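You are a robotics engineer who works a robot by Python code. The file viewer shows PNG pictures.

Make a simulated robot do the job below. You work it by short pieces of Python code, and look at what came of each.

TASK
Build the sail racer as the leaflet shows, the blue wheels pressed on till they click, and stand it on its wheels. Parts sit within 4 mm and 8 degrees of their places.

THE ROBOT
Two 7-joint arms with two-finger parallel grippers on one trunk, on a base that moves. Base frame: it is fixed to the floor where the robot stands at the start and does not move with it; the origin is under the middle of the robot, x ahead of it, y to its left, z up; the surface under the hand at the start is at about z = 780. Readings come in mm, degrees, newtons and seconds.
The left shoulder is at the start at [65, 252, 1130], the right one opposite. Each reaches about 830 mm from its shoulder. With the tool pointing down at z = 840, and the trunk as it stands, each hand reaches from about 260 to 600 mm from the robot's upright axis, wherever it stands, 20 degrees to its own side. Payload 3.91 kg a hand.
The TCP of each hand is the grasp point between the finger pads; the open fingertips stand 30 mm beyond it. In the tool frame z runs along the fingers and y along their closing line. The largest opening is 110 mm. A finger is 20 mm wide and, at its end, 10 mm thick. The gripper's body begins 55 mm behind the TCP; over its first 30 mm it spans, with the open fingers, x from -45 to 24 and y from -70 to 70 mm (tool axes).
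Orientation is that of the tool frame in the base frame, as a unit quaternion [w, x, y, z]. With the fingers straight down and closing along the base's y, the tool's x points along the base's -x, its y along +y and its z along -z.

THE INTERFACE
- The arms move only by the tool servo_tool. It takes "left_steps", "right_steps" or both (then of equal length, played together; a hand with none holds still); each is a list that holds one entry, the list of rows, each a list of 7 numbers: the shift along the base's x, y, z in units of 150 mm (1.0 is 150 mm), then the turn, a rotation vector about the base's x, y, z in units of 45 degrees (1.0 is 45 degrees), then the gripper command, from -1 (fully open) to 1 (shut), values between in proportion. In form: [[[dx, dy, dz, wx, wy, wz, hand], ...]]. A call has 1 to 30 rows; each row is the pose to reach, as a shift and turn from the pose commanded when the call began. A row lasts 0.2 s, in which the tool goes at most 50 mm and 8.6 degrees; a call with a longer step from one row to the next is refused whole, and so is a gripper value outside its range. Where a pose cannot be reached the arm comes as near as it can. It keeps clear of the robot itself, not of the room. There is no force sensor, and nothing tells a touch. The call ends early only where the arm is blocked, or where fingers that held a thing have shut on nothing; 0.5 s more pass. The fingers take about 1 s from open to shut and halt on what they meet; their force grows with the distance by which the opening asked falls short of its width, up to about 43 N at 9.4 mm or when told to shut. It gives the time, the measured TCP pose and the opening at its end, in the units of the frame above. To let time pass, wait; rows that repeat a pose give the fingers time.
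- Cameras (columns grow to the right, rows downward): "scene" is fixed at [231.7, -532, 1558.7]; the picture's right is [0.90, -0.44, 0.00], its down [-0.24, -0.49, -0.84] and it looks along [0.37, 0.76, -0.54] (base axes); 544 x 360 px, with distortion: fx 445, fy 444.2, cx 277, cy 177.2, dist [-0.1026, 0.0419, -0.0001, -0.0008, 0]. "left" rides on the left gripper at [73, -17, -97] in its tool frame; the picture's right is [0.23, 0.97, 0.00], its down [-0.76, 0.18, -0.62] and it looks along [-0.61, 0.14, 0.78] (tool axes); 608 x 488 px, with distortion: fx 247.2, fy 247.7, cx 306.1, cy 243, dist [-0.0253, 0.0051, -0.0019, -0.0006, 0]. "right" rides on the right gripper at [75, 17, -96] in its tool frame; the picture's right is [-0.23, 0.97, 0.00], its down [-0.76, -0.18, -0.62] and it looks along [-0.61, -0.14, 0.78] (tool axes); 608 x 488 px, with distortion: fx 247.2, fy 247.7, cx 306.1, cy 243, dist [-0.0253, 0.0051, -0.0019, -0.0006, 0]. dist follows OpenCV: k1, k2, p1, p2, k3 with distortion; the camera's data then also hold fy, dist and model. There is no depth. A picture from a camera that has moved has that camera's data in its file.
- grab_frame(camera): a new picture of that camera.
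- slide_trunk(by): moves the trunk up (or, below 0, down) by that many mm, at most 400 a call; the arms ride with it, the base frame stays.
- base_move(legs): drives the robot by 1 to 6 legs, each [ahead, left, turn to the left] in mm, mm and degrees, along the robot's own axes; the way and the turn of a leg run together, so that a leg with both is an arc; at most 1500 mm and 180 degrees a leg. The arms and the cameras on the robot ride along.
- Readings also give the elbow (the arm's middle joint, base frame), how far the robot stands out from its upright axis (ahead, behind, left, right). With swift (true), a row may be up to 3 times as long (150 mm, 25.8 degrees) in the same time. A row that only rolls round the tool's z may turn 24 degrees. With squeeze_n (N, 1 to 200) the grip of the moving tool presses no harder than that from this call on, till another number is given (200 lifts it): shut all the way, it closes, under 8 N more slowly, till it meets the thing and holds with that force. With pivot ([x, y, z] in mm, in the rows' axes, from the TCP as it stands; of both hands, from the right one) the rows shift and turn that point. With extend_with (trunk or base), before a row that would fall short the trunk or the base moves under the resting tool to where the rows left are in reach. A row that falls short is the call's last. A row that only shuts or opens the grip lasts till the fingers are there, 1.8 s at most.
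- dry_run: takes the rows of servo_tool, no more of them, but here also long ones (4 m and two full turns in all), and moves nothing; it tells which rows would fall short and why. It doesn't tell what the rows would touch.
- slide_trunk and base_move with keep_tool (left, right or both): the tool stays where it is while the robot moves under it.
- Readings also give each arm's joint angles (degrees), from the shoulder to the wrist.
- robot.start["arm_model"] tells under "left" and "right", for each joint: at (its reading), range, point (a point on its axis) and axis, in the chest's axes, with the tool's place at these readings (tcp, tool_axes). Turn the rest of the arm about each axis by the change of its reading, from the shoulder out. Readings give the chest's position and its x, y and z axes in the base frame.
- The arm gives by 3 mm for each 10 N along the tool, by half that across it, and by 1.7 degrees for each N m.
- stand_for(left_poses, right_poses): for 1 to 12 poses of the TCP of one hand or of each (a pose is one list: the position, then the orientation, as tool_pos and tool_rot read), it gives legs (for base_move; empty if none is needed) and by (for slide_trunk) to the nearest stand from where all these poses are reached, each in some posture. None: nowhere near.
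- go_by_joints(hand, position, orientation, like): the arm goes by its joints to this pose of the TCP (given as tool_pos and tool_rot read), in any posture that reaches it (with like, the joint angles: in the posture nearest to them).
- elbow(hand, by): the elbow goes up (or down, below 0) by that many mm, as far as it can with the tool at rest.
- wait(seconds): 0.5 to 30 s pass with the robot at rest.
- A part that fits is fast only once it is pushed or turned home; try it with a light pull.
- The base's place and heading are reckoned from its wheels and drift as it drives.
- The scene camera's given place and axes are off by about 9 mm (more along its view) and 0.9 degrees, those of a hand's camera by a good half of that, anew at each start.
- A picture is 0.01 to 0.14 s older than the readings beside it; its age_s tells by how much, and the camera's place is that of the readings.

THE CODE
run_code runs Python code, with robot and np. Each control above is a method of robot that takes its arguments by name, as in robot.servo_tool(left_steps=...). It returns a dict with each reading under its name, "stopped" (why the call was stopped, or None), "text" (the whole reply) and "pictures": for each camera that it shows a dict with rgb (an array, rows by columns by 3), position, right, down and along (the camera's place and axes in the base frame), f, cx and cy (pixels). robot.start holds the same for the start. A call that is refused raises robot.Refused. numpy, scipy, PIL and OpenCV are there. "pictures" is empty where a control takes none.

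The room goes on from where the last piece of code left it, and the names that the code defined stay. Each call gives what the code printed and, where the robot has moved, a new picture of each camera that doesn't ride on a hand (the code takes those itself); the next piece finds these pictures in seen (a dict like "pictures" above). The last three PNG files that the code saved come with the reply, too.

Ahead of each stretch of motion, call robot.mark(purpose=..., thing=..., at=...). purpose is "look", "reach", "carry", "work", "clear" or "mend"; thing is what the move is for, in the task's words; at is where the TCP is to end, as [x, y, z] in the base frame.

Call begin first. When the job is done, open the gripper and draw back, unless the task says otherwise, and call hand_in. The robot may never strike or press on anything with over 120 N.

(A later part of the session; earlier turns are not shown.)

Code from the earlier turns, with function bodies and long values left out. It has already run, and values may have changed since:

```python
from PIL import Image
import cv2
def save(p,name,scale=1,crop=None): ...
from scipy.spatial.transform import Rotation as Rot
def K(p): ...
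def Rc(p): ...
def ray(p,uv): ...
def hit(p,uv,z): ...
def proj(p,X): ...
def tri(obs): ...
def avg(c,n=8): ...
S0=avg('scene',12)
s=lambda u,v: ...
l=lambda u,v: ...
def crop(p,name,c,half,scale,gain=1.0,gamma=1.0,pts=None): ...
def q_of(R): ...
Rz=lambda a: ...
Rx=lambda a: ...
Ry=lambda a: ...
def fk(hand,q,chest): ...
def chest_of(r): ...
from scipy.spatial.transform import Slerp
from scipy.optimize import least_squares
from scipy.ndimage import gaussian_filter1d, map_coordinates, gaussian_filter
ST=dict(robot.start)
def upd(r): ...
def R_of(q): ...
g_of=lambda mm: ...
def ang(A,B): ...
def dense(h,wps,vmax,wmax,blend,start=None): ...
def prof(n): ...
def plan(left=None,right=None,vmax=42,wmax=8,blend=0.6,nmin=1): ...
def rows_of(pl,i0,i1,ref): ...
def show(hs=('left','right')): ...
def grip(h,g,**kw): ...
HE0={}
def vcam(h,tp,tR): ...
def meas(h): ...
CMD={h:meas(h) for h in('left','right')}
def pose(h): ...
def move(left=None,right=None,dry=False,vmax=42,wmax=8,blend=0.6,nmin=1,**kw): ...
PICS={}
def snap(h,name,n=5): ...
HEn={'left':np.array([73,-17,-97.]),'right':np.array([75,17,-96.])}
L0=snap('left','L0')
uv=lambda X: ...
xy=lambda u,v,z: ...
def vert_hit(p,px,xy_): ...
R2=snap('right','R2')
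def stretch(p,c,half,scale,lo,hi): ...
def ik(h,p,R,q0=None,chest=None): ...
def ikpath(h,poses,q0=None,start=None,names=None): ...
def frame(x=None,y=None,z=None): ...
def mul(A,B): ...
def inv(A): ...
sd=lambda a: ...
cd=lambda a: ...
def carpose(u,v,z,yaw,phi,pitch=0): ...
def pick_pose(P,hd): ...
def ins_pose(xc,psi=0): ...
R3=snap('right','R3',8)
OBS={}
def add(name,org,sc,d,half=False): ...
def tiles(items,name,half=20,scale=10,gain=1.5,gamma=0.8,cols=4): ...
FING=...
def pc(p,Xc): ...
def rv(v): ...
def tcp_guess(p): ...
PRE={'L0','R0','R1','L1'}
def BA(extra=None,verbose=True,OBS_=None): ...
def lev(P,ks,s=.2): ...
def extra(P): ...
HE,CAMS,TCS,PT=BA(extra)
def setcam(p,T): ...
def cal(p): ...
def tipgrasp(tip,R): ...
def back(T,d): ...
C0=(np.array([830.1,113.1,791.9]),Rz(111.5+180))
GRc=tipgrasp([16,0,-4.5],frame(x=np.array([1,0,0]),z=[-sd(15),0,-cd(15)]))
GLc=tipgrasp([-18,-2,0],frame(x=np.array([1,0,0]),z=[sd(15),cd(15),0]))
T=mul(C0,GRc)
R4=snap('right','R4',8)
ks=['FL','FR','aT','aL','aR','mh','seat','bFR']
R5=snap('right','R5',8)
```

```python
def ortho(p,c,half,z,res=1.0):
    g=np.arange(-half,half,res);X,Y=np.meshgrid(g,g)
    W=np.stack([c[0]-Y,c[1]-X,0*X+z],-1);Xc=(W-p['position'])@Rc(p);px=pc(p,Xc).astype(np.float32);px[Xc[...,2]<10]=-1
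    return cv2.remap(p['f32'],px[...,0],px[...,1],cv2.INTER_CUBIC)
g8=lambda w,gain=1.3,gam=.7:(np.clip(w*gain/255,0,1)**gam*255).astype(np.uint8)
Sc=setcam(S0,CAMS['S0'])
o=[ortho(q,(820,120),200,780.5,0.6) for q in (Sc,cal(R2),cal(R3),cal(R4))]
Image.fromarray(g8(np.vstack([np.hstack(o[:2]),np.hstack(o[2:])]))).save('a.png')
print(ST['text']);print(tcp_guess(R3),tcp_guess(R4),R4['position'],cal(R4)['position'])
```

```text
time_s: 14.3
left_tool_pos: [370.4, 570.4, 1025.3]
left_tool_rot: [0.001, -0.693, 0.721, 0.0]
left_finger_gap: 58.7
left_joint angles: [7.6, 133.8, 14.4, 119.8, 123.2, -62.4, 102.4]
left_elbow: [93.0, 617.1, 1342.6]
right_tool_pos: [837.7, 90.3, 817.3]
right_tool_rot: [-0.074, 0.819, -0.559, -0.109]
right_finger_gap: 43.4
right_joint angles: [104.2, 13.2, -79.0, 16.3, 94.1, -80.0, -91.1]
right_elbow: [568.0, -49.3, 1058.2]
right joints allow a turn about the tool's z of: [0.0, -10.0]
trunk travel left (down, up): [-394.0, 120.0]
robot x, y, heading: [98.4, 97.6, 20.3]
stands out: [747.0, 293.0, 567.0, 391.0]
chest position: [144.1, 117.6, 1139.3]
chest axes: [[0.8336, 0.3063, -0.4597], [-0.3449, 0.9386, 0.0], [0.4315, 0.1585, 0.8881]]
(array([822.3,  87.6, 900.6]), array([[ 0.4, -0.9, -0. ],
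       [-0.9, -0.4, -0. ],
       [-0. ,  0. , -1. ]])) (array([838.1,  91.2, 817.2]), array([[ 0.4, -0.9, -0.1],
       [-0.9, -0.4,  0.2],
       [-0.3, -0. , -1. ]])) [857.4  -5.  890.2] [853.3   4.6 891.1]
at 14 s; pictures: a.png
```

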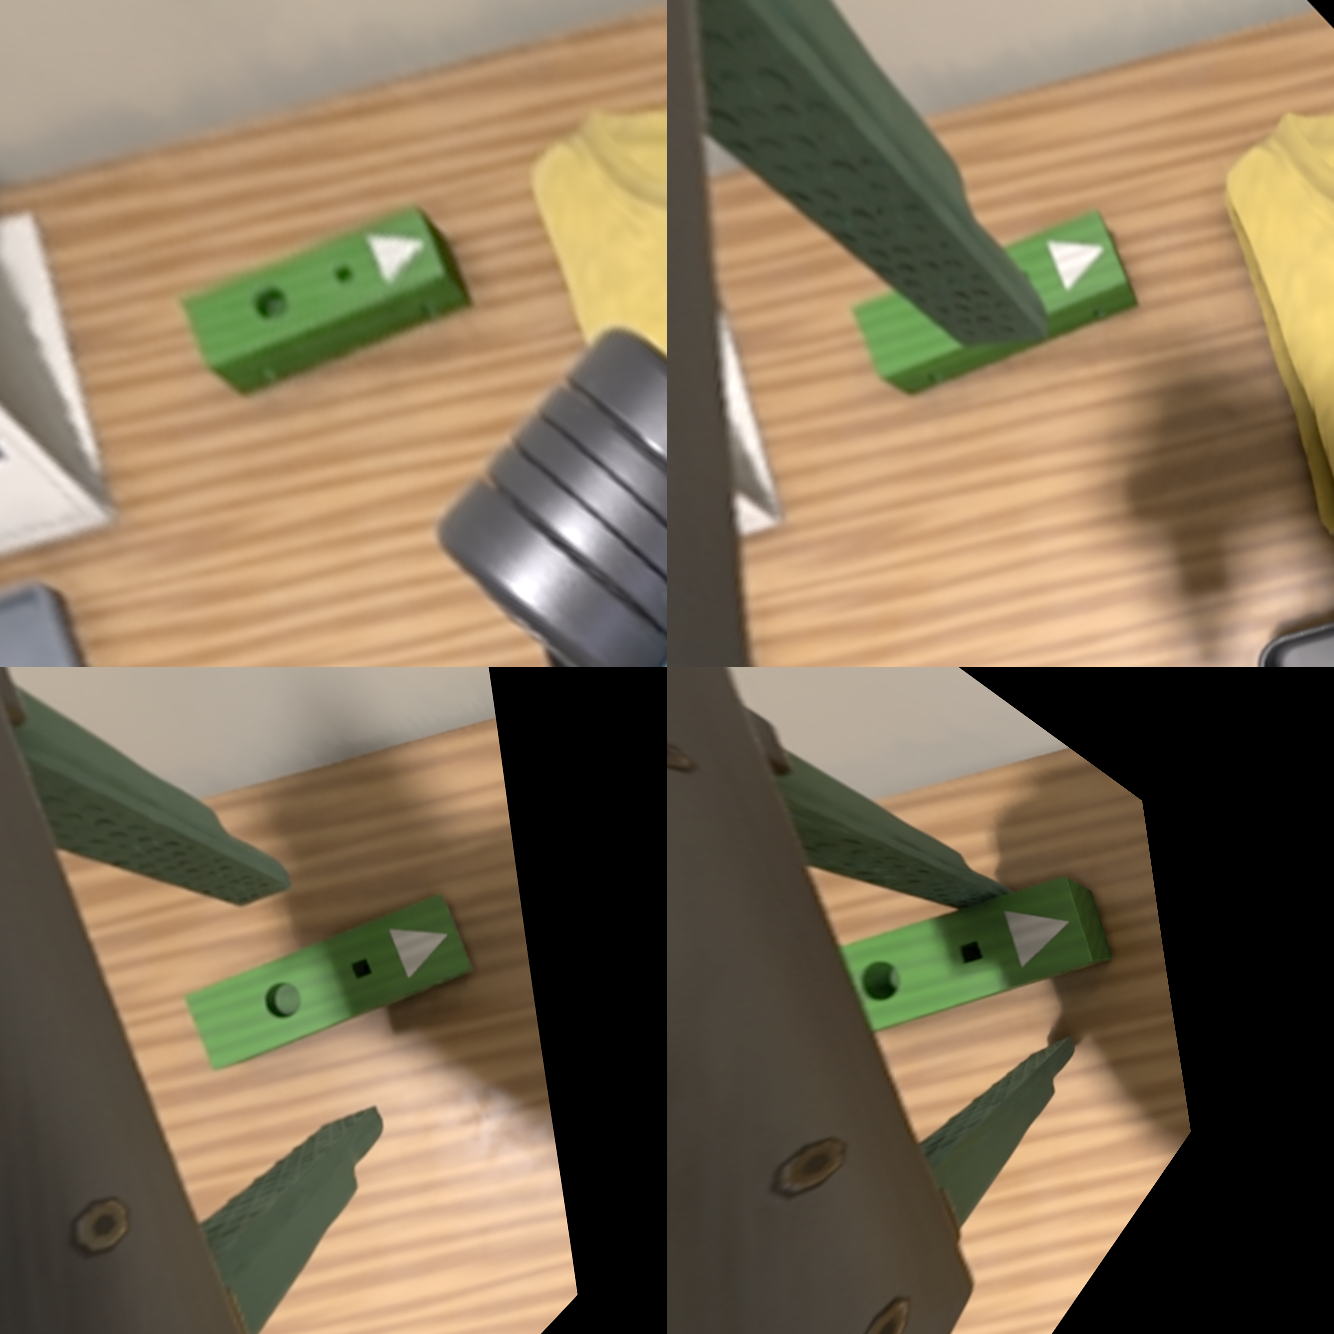

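```python
def seg(a,b,n=12,t0=.1,t1=.9):
    a=np.array(a,float);b=np.array(b,float);t=np.linspace(t0,t1,n)[:,None];d=(b-a)/np.linalg.norm(b-a)
    return np.hstack([a+(b-a)*t,np.tile(d,(n,1))])
def circ(c,e1,e2,r,n=24,a0=0,a1=360):
    t=np.radians(np.linspace(a0,a1,n,endpoint=(a1-a0)%360!=0))[:,None];e1=np.array(e1,float);e2=np.array(e2,float)
    return np.hstack([np.array(c)+r*(np.cos(t)*e1+np.sin(t)*e2),-np.sin(t)*e1+np.cos(t)*e2])
def poly(P,n=8,t0=.2,t1=.8): return np.vstack([seg(P[i],P[(i+1)%len(P)],n,t0,t1) for i in range(len(P))])
def xf(T,E): return np.hstack([E[:,:3]@T[1].T+T[0],E[:,3:]@T[1].T])
def camT(p): return np.array(p['position']),Rc(p)
def pe(p,Ec):
    a=pc(p,Ec[:,:3]);b=pc(p,Ec[:,:3]+.05*Ec[:,3:]);t=b-a;t/=np.linalg.norm(t,axis=1)[:,None]+1e-12
    return a,np.stack([-t[:,1],t[:,0]],1)
def find_edges(p,a,n,r):
    if 'sp' not in p:
        from scipy.ndimage import spline_filter
        p['sp']=[spline_filter(p['f32'][...,c].astype(float),3) for c in range(3)]
    s_=np.arange(-r-2,r+2.01,.2);t=np.stack([n[:,1],-n[:,0]],1)
    Q=a[:,None,None]+s_[None,:,None,None]*n[:,None,None]+np.array([-.7,0,.7])[None,None,:,None]*t[:,None,None]
    I=np.stack([map_coordinates(p['sp'][c],[Q[...,1],Q[...,0]],order=3,prefilter=False,mode='nearest').mean(2) for c in range(3)],-1)
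    G=np.linalg.norm(gaussian_filter1d(I,2.5,axis=1,order=1),axis=2)*5
    Gm=np.where((G>=np.roll(G,1,1))&(G>=np.roll(G,-1,1))&(np.abs(s_)<=r)[None],G*np.exp(-.5*(s_/r)**2),0)
    k=np.clip(Gm.argmax(1),1,len(s_)-2);i=np.arange(len(a));g0,g1,g2=G[i,k-1],G[i,k],G[i,k+1]
    off=s_[k]+.2*np.clip(.5*(g0-g2)/(g0-2*g1+g2-1e-9),-1,1)
    H_,W_=p['f32'].shape[:2];ok=(Gm.max(1)>0)&(a[:,0]>2)&(a[:,1]>2)&(a[:,0]<W_-3)&(a[:,1]<H_-3)
    return a+off[:,None]*n,np.clip((g1-2)/6,0,1)*ok
def efit(model,x0,pics,prior=None,rs=(4,2.5,1.5,1.2),masks=None,sig=.3,quiet=False):
    """model(x) -> list of edge arrays in each picture's camera frame"""
    x=np.array(x0,float)
    for r in rs:
        M=[]
        for j,(p,E) in enumerate(zip(pics,model(x))):
            a,n=pe(p,E);m,w=find_edges(p,a,n,r)
            if masks and masks[j] is not None:w=w*masks[j](E,a)
            M.append((m,n,w))
        def f(x):
            R_=[((pc(p,E[:,:3])-m)*n).sum(1)*w/sig for p,E,(m,n,w) in zip(pics,model(x),M)]
            R_=[np.sign(q)*np.sqrt(2*np.log1p(q*q/2)) for q in R_]
            if prior:R_.append(np.array(prior(x)).ravel())
            return np.concatenate(R_)
        res=least_squares(f,x,x_scale='jac');x=res.x
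    sdv=np.sqrt(np.diag(np.linalg.pinv(res.jac.T@res.jac)))
    global LAST;LAST=(pics,model(x),M)
    if not quiet: print('edges',[(int((w>.3).sum()),round(float(np.median(np.abs(((pc(p,E[:,:3])-m)*n).sum(1))[w>.3])),2)) for p,E,(m,n,w) in zip(*LAST) if (w>.3).any()])
    return x,sdv
def showfit(j,name,gain=1.6,gamma=.7,box=None,size=1000):
    p,E,(m,n,w)=LAST[0][j],LAST[1][j],LAST[2][j];a=pc(p,E[:,:3])[w>.05]
    lo,hi=(a.min(0)-10,a.max(0)+10) if box is None else map(np.array,box)
    crop(p,name,(lo+hi)/2,(hi-lo)/2,int(max(2,min(16,size/(hi-lo).max()))),gain,gamma,a)
def dT(T,d): return T[0]+d[:3],rv(d[3:6])@T[1]
def boxhit(o,X,lo,hi,shrink=0.5):
    d=X-o;L=np.linalg.norm(d,axis=1);d=d/L[:,None]+1e-12;t0=(np.array(lo)-o)/d;t1=(np.array(hi)-o)/d
    a=np.minimum(t0,t1).max(1);b=np.maximum(t0,t1).min(1);return (a<b)&(b>0)&(a<L-shrink)
def gripboxes(g,m=1.0):
    B=[([-45,-70,-200],[21,70,-55])]
    for s_ in(1,-1):
        for lo,hi in(([-10-m,g/2-m,-60],[10+m,g/2+10+m,30+m]),([-10-m,g/2,-60],[10+m,g/2+17+m,8])):
            B.append((lo,hi) if s_>0 else([lo[0],-hi[1],lo[2]],[hi[0],-lo[1],hi[2]]))
    return B
def occl(p,others=(),g=None):
    """others: list of (T object->camera, boxes)"""
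    h=p['hand'];L=[(inv(HE[h]),gripboxes(g or p['st'][h+'_finger_gap']))]+list(others)
    def m(E,a):
        ok=np.ones(len(E),bool)
        for T,B in L:
            Ti=inv(T);X=E[:,:3]@Ti[1].T+Ti[0]
            for lo,hi in B: ok&=~boxhit(Ti[0],X,lo,hi)
        return ok
    return m
ex,ey,ez=np.eye(3)
def body_top(b):
    L,W,T_,ax0,ax1,aw,mx,ms,sx,sr=b[:10];z=T_/2
    return np.vstack([poly([[L/2,W/2,z],[L/2,-W/2,z],[-L/2,-W/2,z],[-L/2,W/2,z]],24,.05,.95),poly([[ax1,0,z],[ax0,aw/2,z],[ax0,-aw/2,z]],12,.12,.88),poly([[mx+ms/2*i,ms/2*j,z] for i,j in((1,1),(1,-1),(-1,-1),(-1,1))],5,.25,.75),circ([sx,0,z],ex,ey,sr)])
def body_front(b):
    L,W,T_=b[:3];return np.vstack([seg([L/2,W/2,-T_/2],[L/2,-W/2,-T_/2]),seg([L/2,W/2,-T_/2],[L/2,W/2,T_/2],6),seg([L/2,-W/2,-T_/2],[L/2,-W/2,T_/2],6)])
Ci=inv(C0);BP={k:Ci[0]+Ci[1]@PT[k] for k in['FL','FR','RL','RR','aT','aL','aR','mh','seat','bFR']};print(BP)
def pnp(p,X,px,T0):
    r=least_squares(lambda d:(pc(p,np.array(X)@dT(T0,d)[1].T+dT(T0,d)[0])-px).ravel(),np.zeros(6));return dT(T0,r.x)
ks=['FL','FR','aT','aL','aR','mh','seat']
T4=pnp(R4,[BP[k] for k in ks],np.array([180,95])+np.array([(47,352),(798,216),(440,368),(388,758),(785,693),(660,916),(777,1203)])/7,mul(inv(camT(cal(R4))),C0))
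T5=pnp(R5,[BP[k] for k in ks],np.array([180,95])+np.array([(285,325),(1038,115),(677,308),(615,723),(1018,631),(885,872),(996,1168)])/7,T4)
T3=mul(inv(CAMS['R3']),C0)
def model(x):
    b=x[:10];E=body_top(b);E2=np.vstack([E,body_front(b)])
    return [xf(dT(T3,x[10:16]),E),xf(dT(T4,x[16:22]),E2),xf(dT(T5,x[22:28]),E2)]
x,sv=efit(model,np.r_[148.2,43.5,22.3,41,69.3,28.4,19.5,8.8,-25.9,9,np.zeros(18)],[R3,R4,R5],prior=lambda x:[(x[0]-148.2)/.01],masks=[occl(p) for p in(R3,R4,R5)])
np.set_printoptions(precision=2)
print(x[:10],sv[:10]);BD=x[:10]
for p,T,d in((R3,T3,x[10:16]),(R4,T4,x[16:22]),(R5,T5,x[22:28])):
    W_=mul(camT(cal(p)),dT(T,d));print(W_[0],Rot.from_matrix(W_[1]).as_euler('ZYX',degrees=True))
BinR=mul(HE['right'],dT(T5,x[22:28]));G=inv(BinR);print('tip in car',G[0]+30*G[1][:,2],G[1])
showfit(0,'a.png');showfit(2,'b.png')
```

```text
{'FL': array([73.7, 22. , 11.2]), 'FR': array([ 74.4, -21.7,  11.3]), 'RL': array([-74.6,  21. ,  11.2]), 'RR': array([-73.6, -21. ,  11.2]), 'aT': array([69.3,  1. , 11.2]), 'aL': array([40.8, 15.1, 11.3]), 'aR': array([ 41. , -13.3,  11.2]), 'mh': array([19.5,  0.7, 11.2]), 'seat': array([-25.9,   0.4,  11.2]), 'bFR': array([ 74.2, -21.7, -11.1])}
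edges [(170, 0.14), (148, 0.13), (141, 0.13)]
[148.2   44.31  23.82  40.02  68.78  29.2   18.6    8.86 -26.49   9.41] [0.01 0.17 0.22 0.11 0.1  0.16 0.16 0.07 0.2  0.04]
[830.81 112.39 790.78] [-67.76   1.46  -1.31]
[843.88 131.91 788.82] [-72.17   1.18  -0.6 ]
[824.02 123.62 789.16] [-67.22   1.07  -0.37]
tip in car [27.83 -0.5  -0.02] [[ 0.97 -0.02 -0.24]
 [-0.02 -1.    0.01]
 [-0.24 -0.01 -0.97]]
a.png px = (219,56)+uv/4
b.png px = (210,77)+uv/4
at 14 s; pictures: a.png, b.png
```

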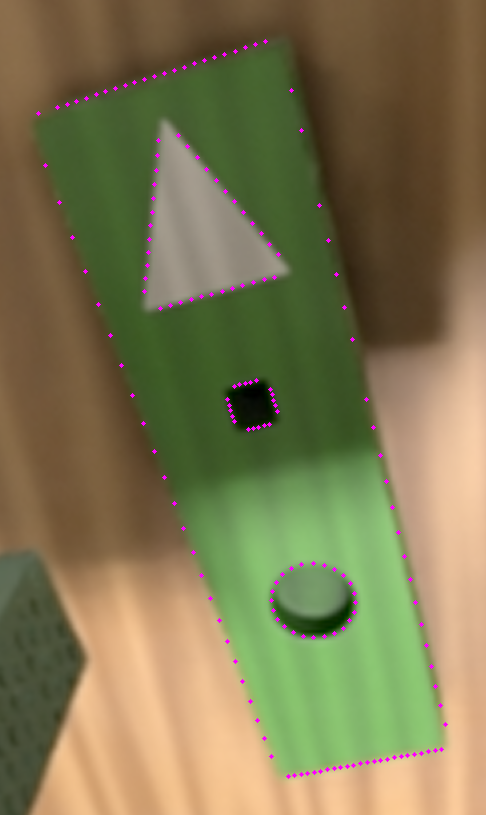

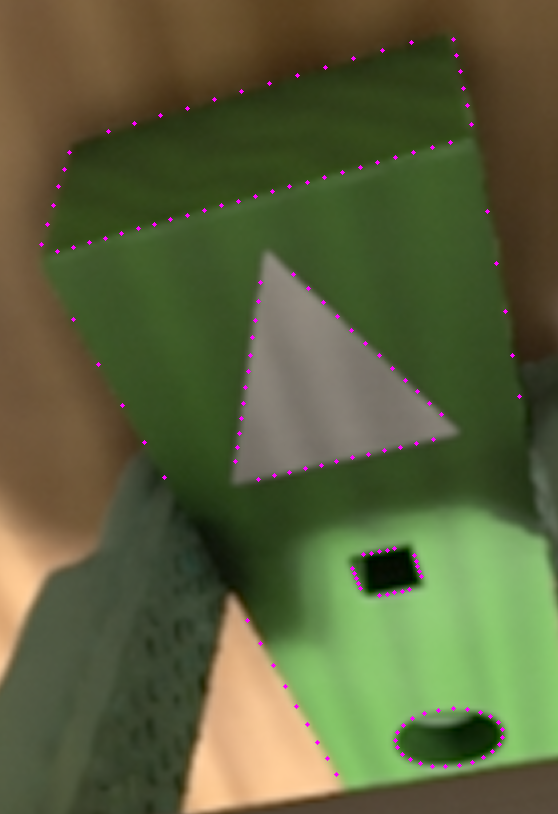

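```python
GRc=tipgrasp([29,0,-2],frame(x=np.array([1,0,0]),z=[-sd(15),0,-cd(15)]))
GLc=tipgrasp([-8,-2,0],frame(x=np.array([1,0,0]),z=[sd(15),cd(15),0]))
CH=carpose(520,185,975,-76,-47)
TR=mul(CH,GRc);TL=back(mul(CH,GLc),55)
R_=CMD['right'][1];mid=Slerp([0,1],Rot.from_matrix([R_,TR[1]]))(.5).as_matrix()
rw=[(xy(805,-140,860),R_),(xy(650,-20,960),mid),TR];lw=[(*TL,g_of(50))]
d=move(right=rw,left=lw,dry=True,vmax=30)
if 'every row' in d['text']:
    robot.mark(purpose='carry',thing='green body',at=TR[0].tolist())
    r=move(right=rw,left=lw,vmax=30,wmax=7)
    R6=snap('right','R6',8);save(R6,'r.png',2)
    L6=snap('left','L6',12);save(L6,'l.png',2)
    S6=snap('scene','S6')
```

```text
dry 19 every row is in reach
left rows 19 cmd [ 448.85  382.71 1036.51] meas-cmd [1.45 0.49 0.79] [-0.   -0.49 -0.09]
right rows 19 cmd [428.87 282.71 993.4 ] meas-cmd [1.63 0.49 0.1 ] [ 0.08 -0.23 -0.09]
left [450.3, 383.2, 1037.3] [-0.021, -0.187, 0.904, -0.383] gap 49.6 q [-28.0, 127.2, 54.1, 115.9, 148.2, -49.9, 36.9] elb [167.1, 659.6, 1238.7]
right [430.5, 283.2, 993.5] [0.017, -0.182, 0.892, 0.413] gap 43.4 q [104.8, 29.1, -80.0, 129.6, 65.2, -54.1, 100.9] elb [574.5, -138.3, 1065.9]
R6 camtcp-cmd [0.6 0.5 1.1] [ 10. -34. -19.] fk-cmd [1.84 1.11 1.11]
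L6 camtcp-cmd [0.59 1.56 0.58] [ 11. -31.  10.] fk-cmd [0.97 0.53 0.44]
at 18 s; pictures: scene, r.png, l.png
```

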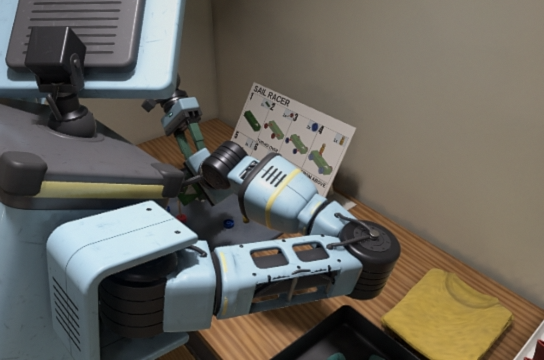

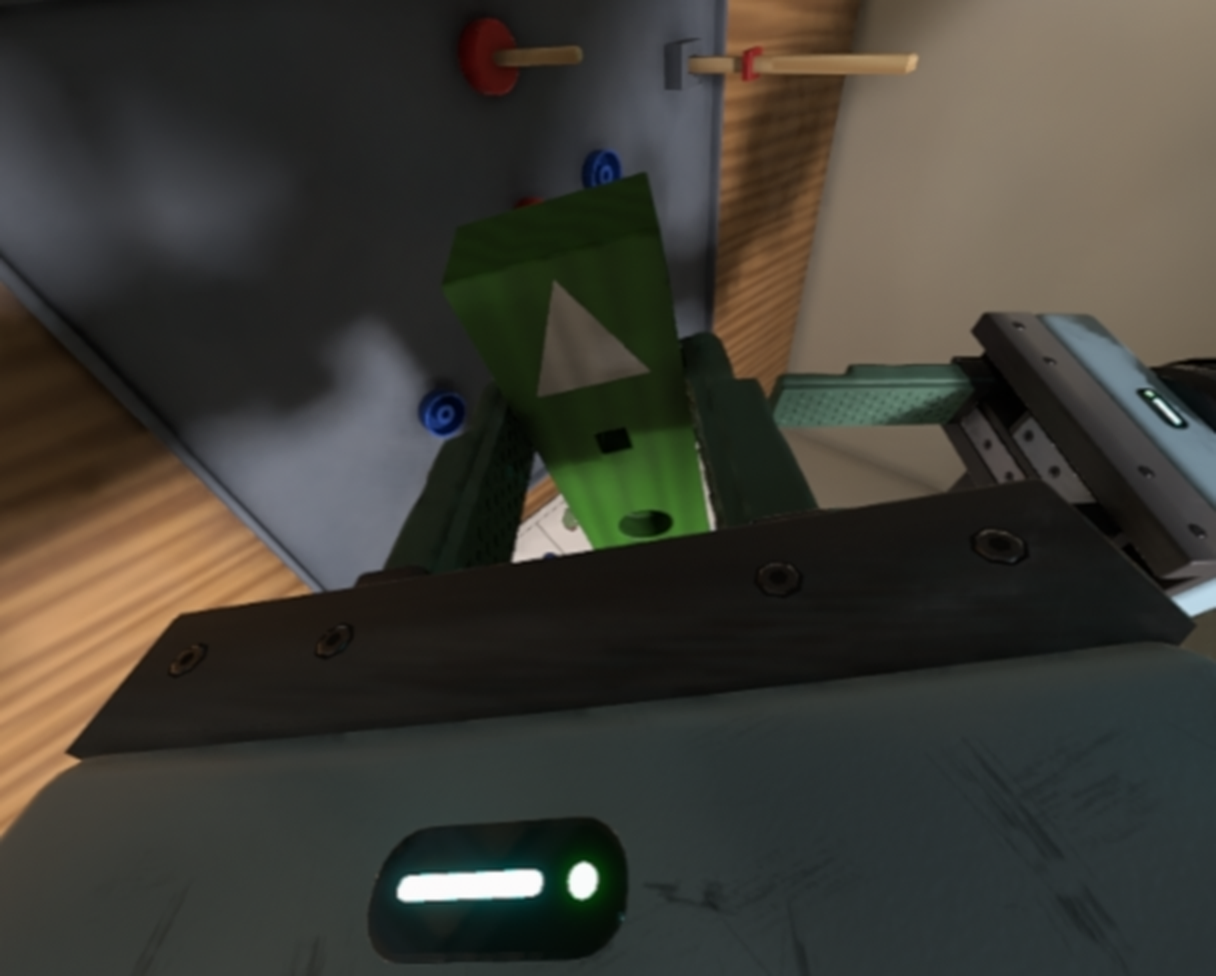

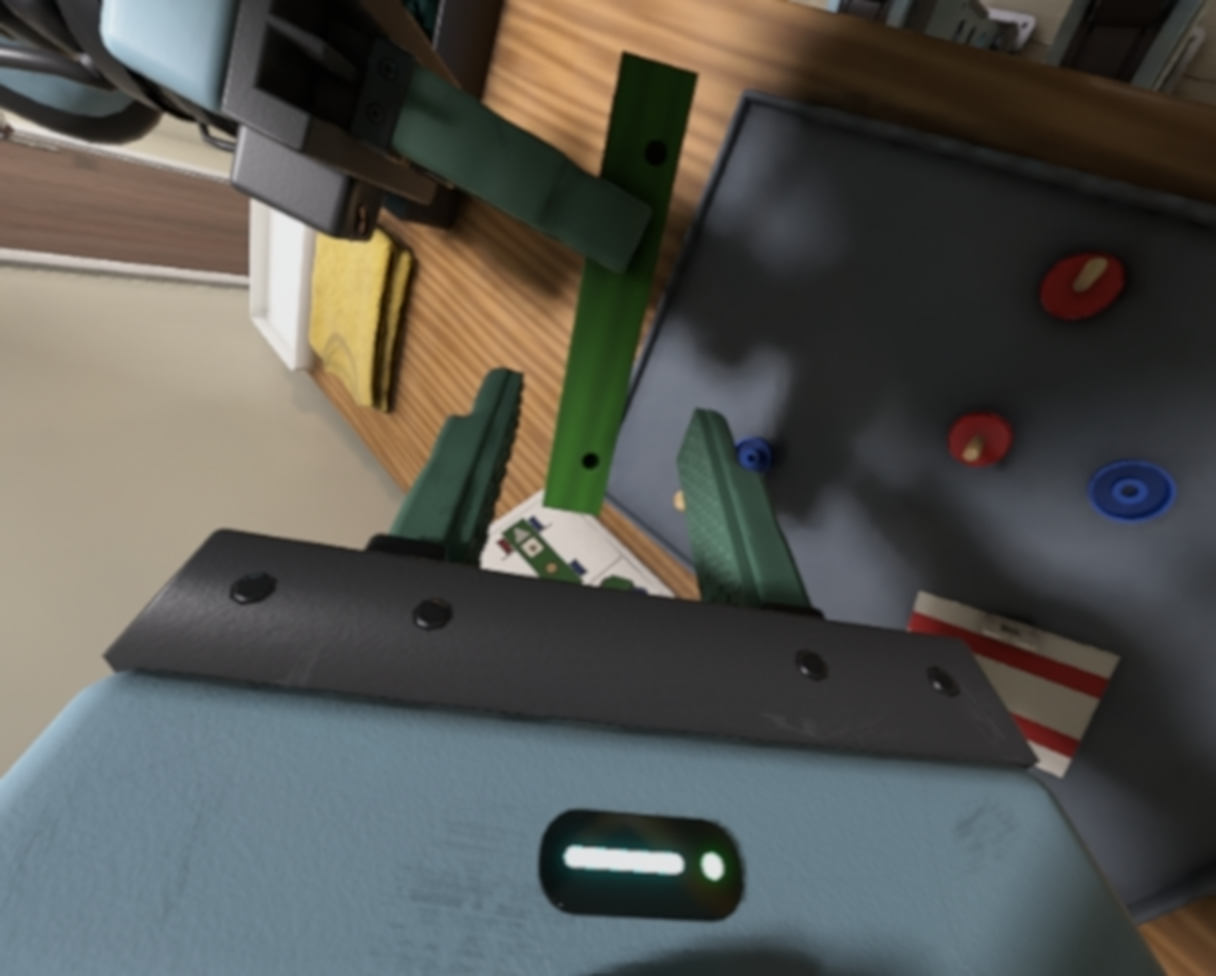

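```python
import time
PAR={};PRI={};TERMS={}
def par(k,v,s=None):
    PAR[k]=np.array(v,float).ravel();PRI[k]=(PAR[k].copy(),np.ones(len(PAR[k]))*(50 if s is None else np.array(s,float)))
BASE={}
def ppose(k,T,s=None): BASE[k]=(np.array(T[0],float),np.array(T[1]));par(k,np.zeros(6),s)
def PO(k): return dT(BASE[k],PAR[k])
def setp(k,T): PAR[k]=np.r_[T[0]-BASE[k][0],np.degrees(Rot.from_matrix(T[1]@BASE[k][1].T).as_rotvec())]
for h in('left','right'):
    ppose('he_'+h,(HEn[h],HE0[h][1]),[6,6,6,.6,.6,.6]);setp('he_'+h,HE[h])
def addpic(n,s=[.6,.6,.6,.12,.12,.12]): ppose('t_'+n,tcp_guess(PICS[n]),s)
def CAM(n): return mul(PO('t_'+n),PO('he_'+PICS[n]['hand']))
def cp(n): return setcam(PICS[n],CAM(n))
def camkeys(n): return ['t_'+n,'he_'+PICS[n]['hand']]
class ET:
    def __init__(s,n,fn,keys,occ=None,sig=.35,fm=None): s.n=n;s.fn=fn;s.keys=camkeys(n)+[k for k in keys if k not in camkeys(n)];s.occ=occ;s.sig=sig;s.m=None;s.fm=fm
    def E(s): return xf(inv(CAM(s.n)),s.fn())
    def measure(s,r):
        p=PICS[s.n];E=s.E();a,s.nn=pe(p,E);s.m,w=find_edges(p,a,s.nn,r);ci=inv(CAM(s.n))
        s.w=w*occl(p,[(mul(ci,T),B) for T,B in (s.occ() if s.occ else [])])(E,a)*(E[:,2]>20)
        if s.fm:s.w=s.w*s.fm(a)
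    def raw(s): return ((pc(PICS[s.n],s.E()[:,:3])-s.m)*s.nn).sum(1)
    def res(s): return np.nan_to_num(s.raw()*s.w/s.sig)
class FT:
    def __init__(s,fn,keys): s.res=lambda:np.array(fn(),float).ravel();s.keys=keys
def solve(free=None,terms=None,rs=(),it=4,new=None):
    global HE,COV
    TT={k:t for k,t in TERMS.items() if terms is None or k in terms}
    keys=[k for k in PAR if (free is None or k in free) and any(k in t.keys for t in TT.values())]
    TT={k:t for k,t in TT.items() if any(q in keys for q in t.keys)}
    off=dict(zip(keys,np.cumsum([0]+[len(PAR[k]) for k in keys])));N=sum(len(PAR[k]) for k in keys)
    for r in (rs or [None]):
        for k,t in TT.items():
            if isinstance(t,ET) and (t.m is None or (r and (new is None or k in new))): t.measure(r or 1.5)
        for _ in range(it):
            A=np.zeros((N,N));b=np.zeros(N)
            for k in keys:
                i=off[k]+np.arange(len(PAR[k]));A[i,i]+=1/PRI[k][1]**2;b[i]-=(PAR[k]-PRI[k][0])/PRI[k][1]**2
            for t in TT.values():
                r0=t.res();J=[];I=[]
                if not np.any(r0):
                    if isinstance(t,ET):continue
                for k in t.keys:
                    if k in off:
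                        for j in range(len(PAR[k])):
                            PAR[k][j]+=1e-4;J.append((t.res()-r0)/1e-4);PAR[k][j]-=1e-4;I.append(off[k]+j)
                J=np.array(J);w=1/(1+r0**2/1.5) if isinstance(t,ET) else np.ones(len(r0))
                A[np.ix_(I,I)]+=(J*w)@J.T;b[I]-=(J*w)@r0
            d=np.linalg.solve(A,b)
            for k in keys:PAR[k]+=d[off[k]:off[k]+len(PAR[k])]
            HE={h:PO('he_'+h) for h in('left','right')}
            if np.abs(d).max()<.005:break
    Cv=np.linalg.inv(A);COV=(Cv,off);sv=np.sqrt(np.diag(Cv));return {k:sv[off[k]:off[k]+len(PAR[k])] for k in keys}
def unc(fn):
    Cv,off=COV;f0=np.array(fn()).ravel();J=np.zeros((len(f0),len(Cv)))
    for k in off:
        for j in range(len(PAR[k])):
            PAR[k][j]+=1e-4;J[:,off[k]+j]=(np.array(fn()).ravel()-f0)/1e-4;PAR[k][j]-=1e-4
    return f0,np.sqrt(np.diag(J@Cv@J.T))
def report(ks=None):
    print({k:(int((t.w>.3).sum()),round(float(np.median(np.abs(t.raw()[t.w>.3]))),2)) for k,t in TERMS.items() if isinstance(t,ET) and (ks is None or k in ks) and (t.w>.3).any()})
def view(n,name,objs=None,gain=1.6,gamma=.7,size=1100,pad=10,allp=False):
    a=np.vstack([pc(PICS[n],t.E()[:,:3])[slice(None) if allp else t.w>.05] for k,t in TERMS.items() if isinstance(t,ET) and t.n==n and (objs is None or k[1] in objs)])
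    lo,hi=np.maximum(a.min(0)-pad,0),np.minimum(a.max(0)+pad,[608,488]);crop(PICS[n],name,(lo+hi)/2,(hi-lo)/2,int(max(2,min(16,size/(hi-lo).max()))),gain,gamma,a)
def cyl(o,r,z0,z1,ns=4,na=12,arcs=(1,1),t=(.15,.85)):
    """silhouette of a cylinder about local z, seen from local point o"""
    az=np.degrees(np.arctan2(o[1],o[0]));al=np.degrees(np.arccos(min(.999,r/np.hypot(o[0],o[1]))));E=[]
    if ns:
        for s_ in(1,-1):
            q=r*np.array([cd(az+s_*al),sd(az+s_*al),0]);E.append(seg(q+z0*ez,q+z1*ez,ns,*t))
    for use,z,facing in((arcs[0],z0,o[2]<z0),(arcs[1],z1,o[2]>z1)):
        if use:E.append(circ([0,0,z],ex,ey,r,na,*((az+al+3,az+360-al-3) if facing else (az-al*.95,az+al*.95))))
    return np.vstack(E)
def loc(T,X): return T[1].T@(np.array(X)-T[0])
def at(T,X): return T[0]+T[1]@np.array(X,float)
I3=np.eye(3)
par('z0',[782]);par('red',[16,12,3,71]);par('blue',[16,12,3.2,6.5]);par('sail',[96,85,1,19,31])
par('red1',PT['tip1'][:2]);par('red2',PT['tip2'][:2]);par('blue1',PT['blue1'][:2]);par('blue2',PT['blue2'][:2])
par('sailp',[494.2,562.7,38.7])
def flat(k): return np.r_[PAR[k][:2],PAR['z0']],(Rz(PAR[k][2]) if len(PAR[k])>2 else I3)
def red_E(T,o,wheel=True,t=(.12,.95),tip=True):
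    rw,tw,ra,La=PAR['red'];o=loc(T,o);E=[cyl(o,ra,tw,La,14,5,(0,tip),t)]
    if wheel:E.append(cyl(o,rw,0.4,tw-.3,2,14))
    return xf(T,np.vstack(E))
def blue_E(T,o,hub=True):
    rw,tw,rh,rb=PAR['blue'];o=loc(T,o);E=[cyl(o,rw,0.2,tw,2,14)]
    if hub:E+=[circ([0,0,tw],ex,ey,rh,10),circ([0,0,tw],ex,ey,rb,14)]
    return xf(T,np.vstack(E))
def sail_E(T):
    W,H_,t,s0,s1=PAR['sail']
    return xf(T,np.vstack([poly([[H_/2,W/2,t],[H_/2,-W/2,t],[-H_/2,-W/2,t],[-H_/2,W/2,t]],12,.05,.95)]+[seg([x,W/2,t],[x,-W/2,t],10) for x in(s0,s1,-s0,-s1)]))
def add_static(n,objs,occ=None):
    ks=[]
    for k in objs:
        o=CAM(n)[0]
        if k[:3]=='red':TERMS[(n,k)]=ET(n,lambda k=k,o=o:red_E(flat(k),o),[k,'z0','red'],occ)
        elif k[:4]=='blue':TERMS[(n,k)]=ET(n,lambda k=k,o=o:blue_E(flat(k),o),[k,'z0','blue'],occ)
        elif k=='sail':TERMS[(n,k)]=ET(n,lambda:sail_E(flat('sailp')),['sailp','z0','sail'],occ)
        ks.append((n,k))
    return ks
par('body',BD);par('holes',[52,-5,3.6]);par('ztab',[780])
def box_E(o,lo,hi,step=6):
    lo=np.array(lo,float);hi=np.array(hi,float);E=[]
    for a_ in range(3):
        b_,c_=(a_+1)%3,(a_+2)%3
        for i in(0,1):
            for j in(0,1):
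                vb=(o[b_]-hi[b_]) if i else (lo[b_]-o[b_]);vc=(o[c_]-hi[c_]) if j else (lo[c_]-o[c_]);D=np.linalg.norm(o-(lo+hi)/2)
                if max(vb,vc)>0 and not (0<min(vb,vc)<.05*D): E.append((a_,b_,c_,i,j,max(3,int((hi-lo)[a_]/step))))
    return E
def box_pts(sel,lo,hi,t=(.06,.94)):
    B=[np.array(lo,float),np.array(hi,float)];E=[]
    for a_,b_,c_,i,j,n in sel:
        p=B[0].copy();p[b_]=B[i][b_];p[c_]=B[j][c_];q=p.copy();q[a_]=B[1][a_];E.append(seg(p,q,n,*t))
    return np.vstack(E)
def add_body(n,Tf,keys,occ=None):
    o=loc(Tf(),CAM(n)[0]);h=PAR['body'][:3]/2;sel=box_E(o,-h,h);D=np.linalg.norm(o);top=o[2]-h[2]>.15*D;side=np.sign(o[1])*(abs(o[1])-h[1]>.3*D)
    def fn():
        b=PAR['body'];E=[box_pts(sel,-b[:3]/2,b[:3]/2)]
        if top:E.append(body_top(b)[96:])
        if side:E+=[circ([s_*PAR['holes'][0],side*b[1]/2,PAR['holes'][1]],ex,ez,PAR['holes'][2],20) for s_ in(1,-1)]
        return xf(Tf(),np.vstack(E))
    TERMS[(n,'body')]=ET(n,fn,keys+['body','holes'],occ);return [(n,'body')]
def bodybox(m=1): h=PAR['body'][:3]/2+m;return [(-h,h)]
par('fing',[-.5,0],[.7,.7])
for h in FING:
    TERMS[('fing',h)]=FT(lambda h=h:(pc(L0,(np.array([[a[0]+np.sign(a[0])*PAR['fing'][0],a[1],30+PAR['fing'][1]] for a,b in FING[h]])-PO('he_'+h)[0])@PO('he_'+h)[1])-np.array([b for a,b in FING[h]]))/.4,['he_'+h,'fing'])
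for n in('L0','L2','L3','L6','R2','R3','R4','R5','R6'):
    addpic(n)
    if n in TCS:setp('t_'+n,TCS[n])
PRI['t_L0'][1][:]=[6,6,.7,.12,.12,.6]
for n in('L0','L2','L3','L6'): add_static(n,['red1','red2','blue1','blue2','sail'])
par('b0',[830.4,112.8,-68.2]);par('b4',[843.9,131.9,-72.2]);par('b5',[824,123.6,-67.2])
def ontab(k): return np.r_[PAR[k][:2],PAR['ztab']+PAR['body'][2]/2],Rz(PAR[k][2])
add_body('R3',lambda:ontab('b0'),['b0','ztab']);add_body('R2',lambda:ontab('b0'),['b0','ztab'])
PAR['ztab'][0]=779
for n,k,T in(('R4','b4',dT(T4,x[16:22])),('R5','b5',dT(T5,x[22:28]))):
    setp('t_'+n,mul(mul(ontab(k),inv(T)),inv(HE['right'])));add_body(n,lambda k=k:ontab(k),[k,'ztab'])
ppose('b6',mul(PO('t_R6'),BinR))
add_body('R6',lambda:PO('b6'),['b6']);add_body('L6',lambda:PO('b6'),['b6'],lambda:[(PO('t_R6'),gripboxes(43.4))])
add_static('R6',['red1','blue1','blue2'],lambda:[(PO('b6'),bodybox())])
view('R6','a.png',allp=True,size=1400);view('L6','b.png',allp=True,size=1500)
```

```text
a.png px = (195,0)+uv/4
b.png px = (263,18)+uv/3
at 18 s; pictures: a.png, b.png
```

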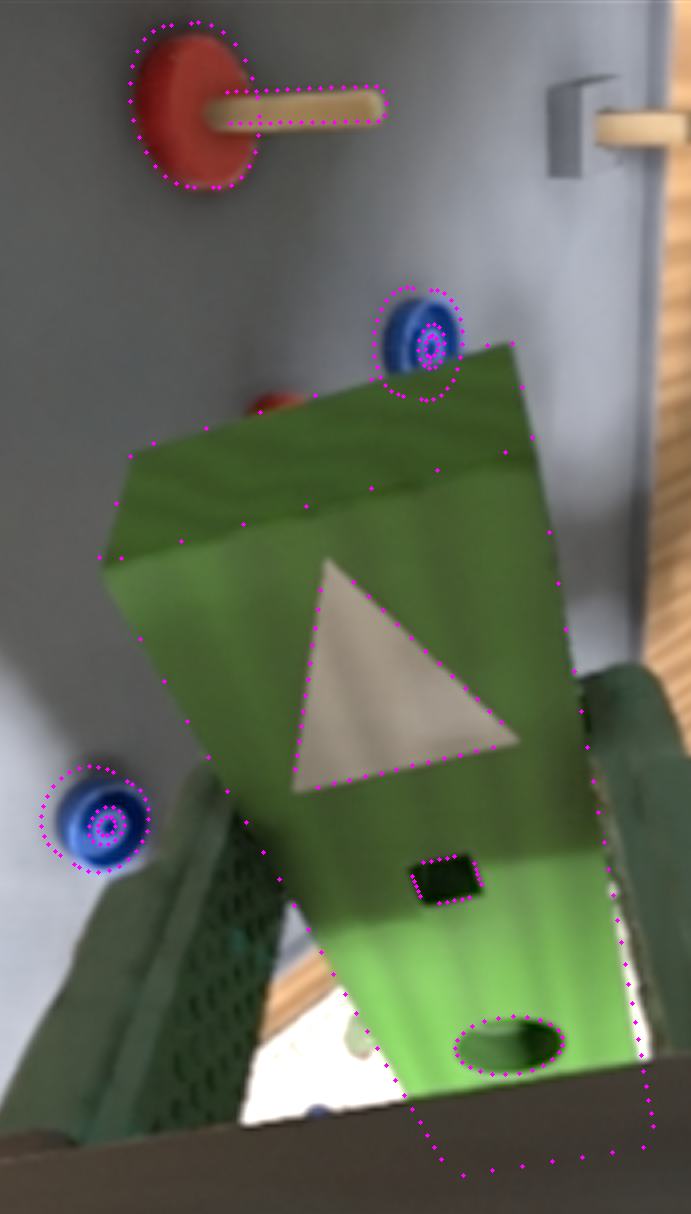

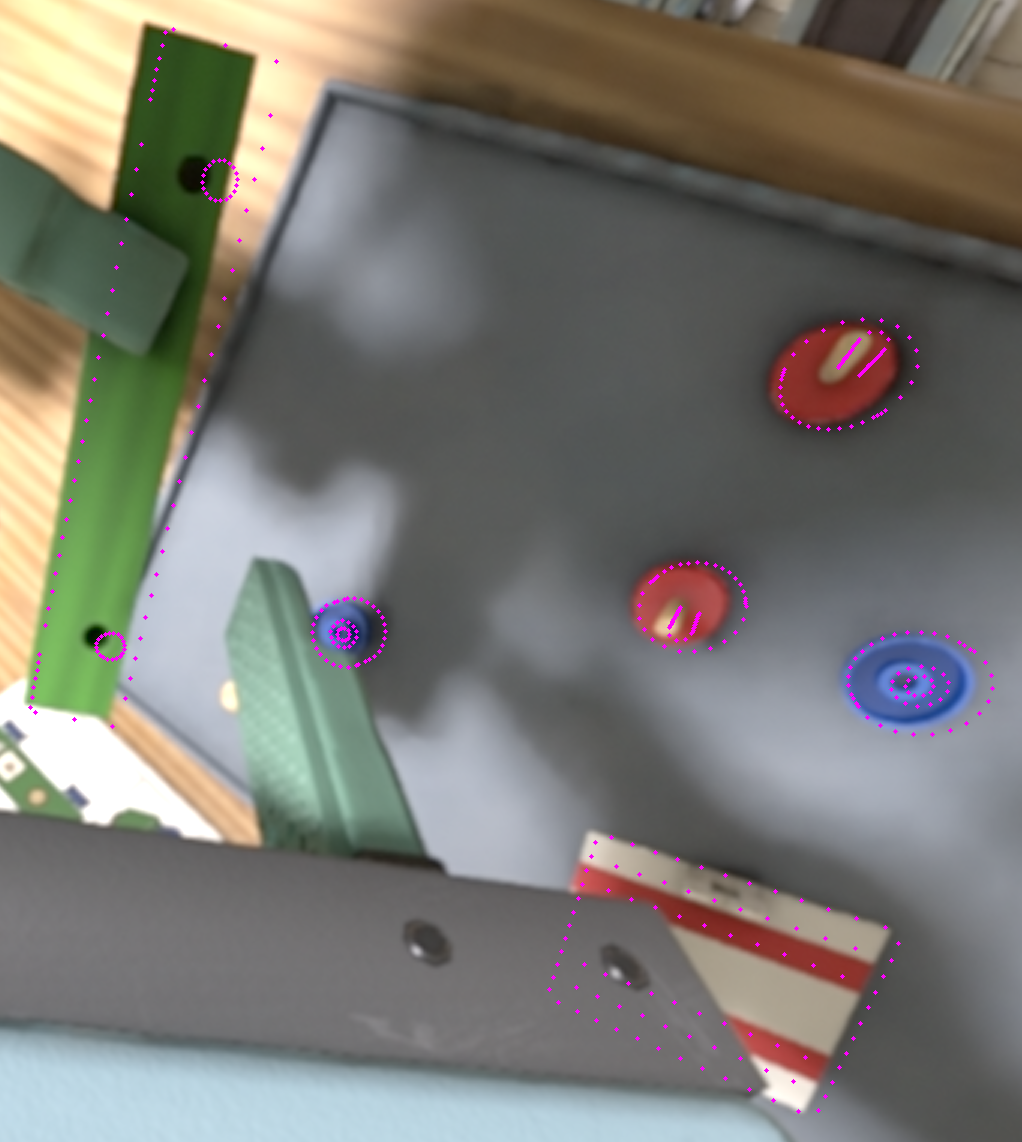

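```python
def seed(n,X,px):
    T=pnp(PICS[n],X,np.array(px),inv(CAM(n)));setp('t_'+n,mul(inv(T),inv(PO('he_'+PICS[n]['hand']))));print(n,PAR['t_'+n])
hb=PAR['body'][:3]/2
seed('L6',[PT[k] for k in('tip1','tip2','blue1','blue2','sB','sA','sD')]+[at(PO('b6'),hb*s_) for s_ in([1,-1,1],[1,-1,-1],[-1,-1,1],[-1,-1,-1])],np.array([263,18])+np.array([(857,345),(666,628),(905,682),(340,632),(590,831),(892,930),(806,1114),(145,22),(258,56),(25,704),(108,717)])/3)
PAR['red'][0]=14.2;PAR['blue'][:]=[14.2,12,3,6];PAR['holes'][:]=[51.5,-4.2,3.3]
t0=time.time()
sv=solve(rs=(3,2,1.5,1.2));report();print(time.time()-t0)
for k in sv:print(k,PAR[k],sv[k])
view('R6','a.png',size=1400);view('L6','b.png',size=1500);view('L2','c.png',size=1300)
```

```text
L6 [-1.93  4.24 -0.78 -0.29 -0.15  0.04]
{('L0', 'red1'): (57, 0.45), ('L0', 'red2'): (57, 0.22), ('L0', 'blue1'): (52, 0.2), ('L0', 'blue2'): (53, 0.26), ('L0', 'sail'): (88, 0.11), ('L2', 'red1'): (63, 0.31), ('L2', 'red2'): (63, 0.17), ('L2', 'blue1'): (55, 0.19), ('L2', 'blue2'): (54, 0.22), ('L2', 'sail'): (14, 0.07), ('L3', 'blue1'): (56, 0.09), ('L3', 'sail'): (85, 0.07), ('L6', 'red1'): (65, 0.13), ('L6', 'red2'): (62, 0.26), ('L6', 'blue1'): (54, 0.24), ('L6', 'blue2'): (11, 0.16), ('L6', 'sail'): (33, 0.14), ('R3', 'body'): (163, 0.14), ('R2', 'body'): (129, 0.16), ('R4', 'body'): (146, 0.11), ('R5', 'body'): (115, 0.13), ('R6', 'body'): (114, 0.11), ('L6', 'body'): (102, 0.11), ('R6', 'red1'): (63, 0.23), ('R6', 'blue1'): (27, 0.18), ('R6', 'blue2'): (39, 0.2)}
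3.2797892093658447
he_left [ 2.05  2.65 -3.5   0.1   0.05  0.35] [0.25 0.24 0.51 0.07 0.08 0.08]
he_right [-12.16   1.09   0.3    0.78  -0.35  -0.04] [0.23 0.29 0.52 0.09 0.08 0.09]
z0 [781.33] [0.73]
red [14.85 11.29  3.11 69.83] [0.05 0.24 0.03 0.27]
blue [13.67 11.2   2.52  6.3 ] [0.05 0.16 0.06 0.05]
sail [96.82 85.18  1.12 14.62 27.57] [0.24 0.26 0.43 0.09 0.11]
red1 [333.09 407.38] [0.25 0.33]
red2 [410.07 441.36] [0.24 0.32]
blue1 [378.19 500.77] [0.22 0.31]
blue2 [521.79 365.32] [0.37 0.43]
sailp [495.53 563.85  38.87] [0.39 0.4  0.12]
body [148.92  43.67  23.25  40.99  69.57  28.76  19.61   8.82 -25.95   9.4 ] [0.3  0.1  0.09 0.12 0.17 0.12 0.12 0.06 0.15 0.04]
holes [51.91 -3.9   3.42] [0.12 0.08 0.04]
ztab [779.96] [0.6]
fing [-0.57 -1.46] [0.08 0.47]
t_L0 [-0.36  2.    0.08  0.05  0.1   0.29] [0.46 0.44 0.43 0.08 0.09 0.08]
t_L2 [-0.21  0.15  0.41  0.04 -0.03 -0.02] [0.49 0.44 0.44 0.08 0.08 0.07]
t_L3 [ 1.09 -0.26 -0.14 -0.05 -0.13  0.  ] [0.41 0.44 0.43 0.1  0.09 0.08]
t_L6 [-0.49  1.05 -0.24  0.04 -0.05  0.07] [0.32 0.48 0.36 0.08 0.09 0.08]
t_R2 [ 0.01 -0.02 -0.19  0.06  0.05 -0.01] [0.52 0.51 0.51 0.09 0.1  0.09]
t_R3 [-0.01  0.02 -0.23 -0.08 -0.09  0.01] [0.52 0.51 0.37 0.1  0.11 0.1 ]
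t_R4 [-0.    0.    0.33 -0.01 -0.02  0.  ] [0.6  0.6  0.36 0.09 0.1  0.12]
t_R5 [-0.    0.    0.1  -0.01 -0.03  0.  ] [0.6  0.6  0.36 0.09 0.11 0.12]
t_R6 [ 0.69 -0.21 -0.08  0.05  0.05 -0.13] [0.36 0.52 0.41 0.09 0.08 0.09]
b0 [831.55 112.83 -68.23] [0.56 0.6  0.14]
b4 [844.04 131.   -72.63] [0.62 0.67 0.16]
b5 [824.25 122.92 -67.55] [0.62 0.66 0.17]
b6 [ 1.15 -1.88  1.38 -1.03  0.61  0.44] [0.35 0.39 0.51 0.14 0.09 0.09]
a.png px = (198,0)+uv/4
b.png px = (261,16)+uv/4
c.png px = (19,54)+uv/6
at 18 s; pictures: a.png, b.png, c.png
```

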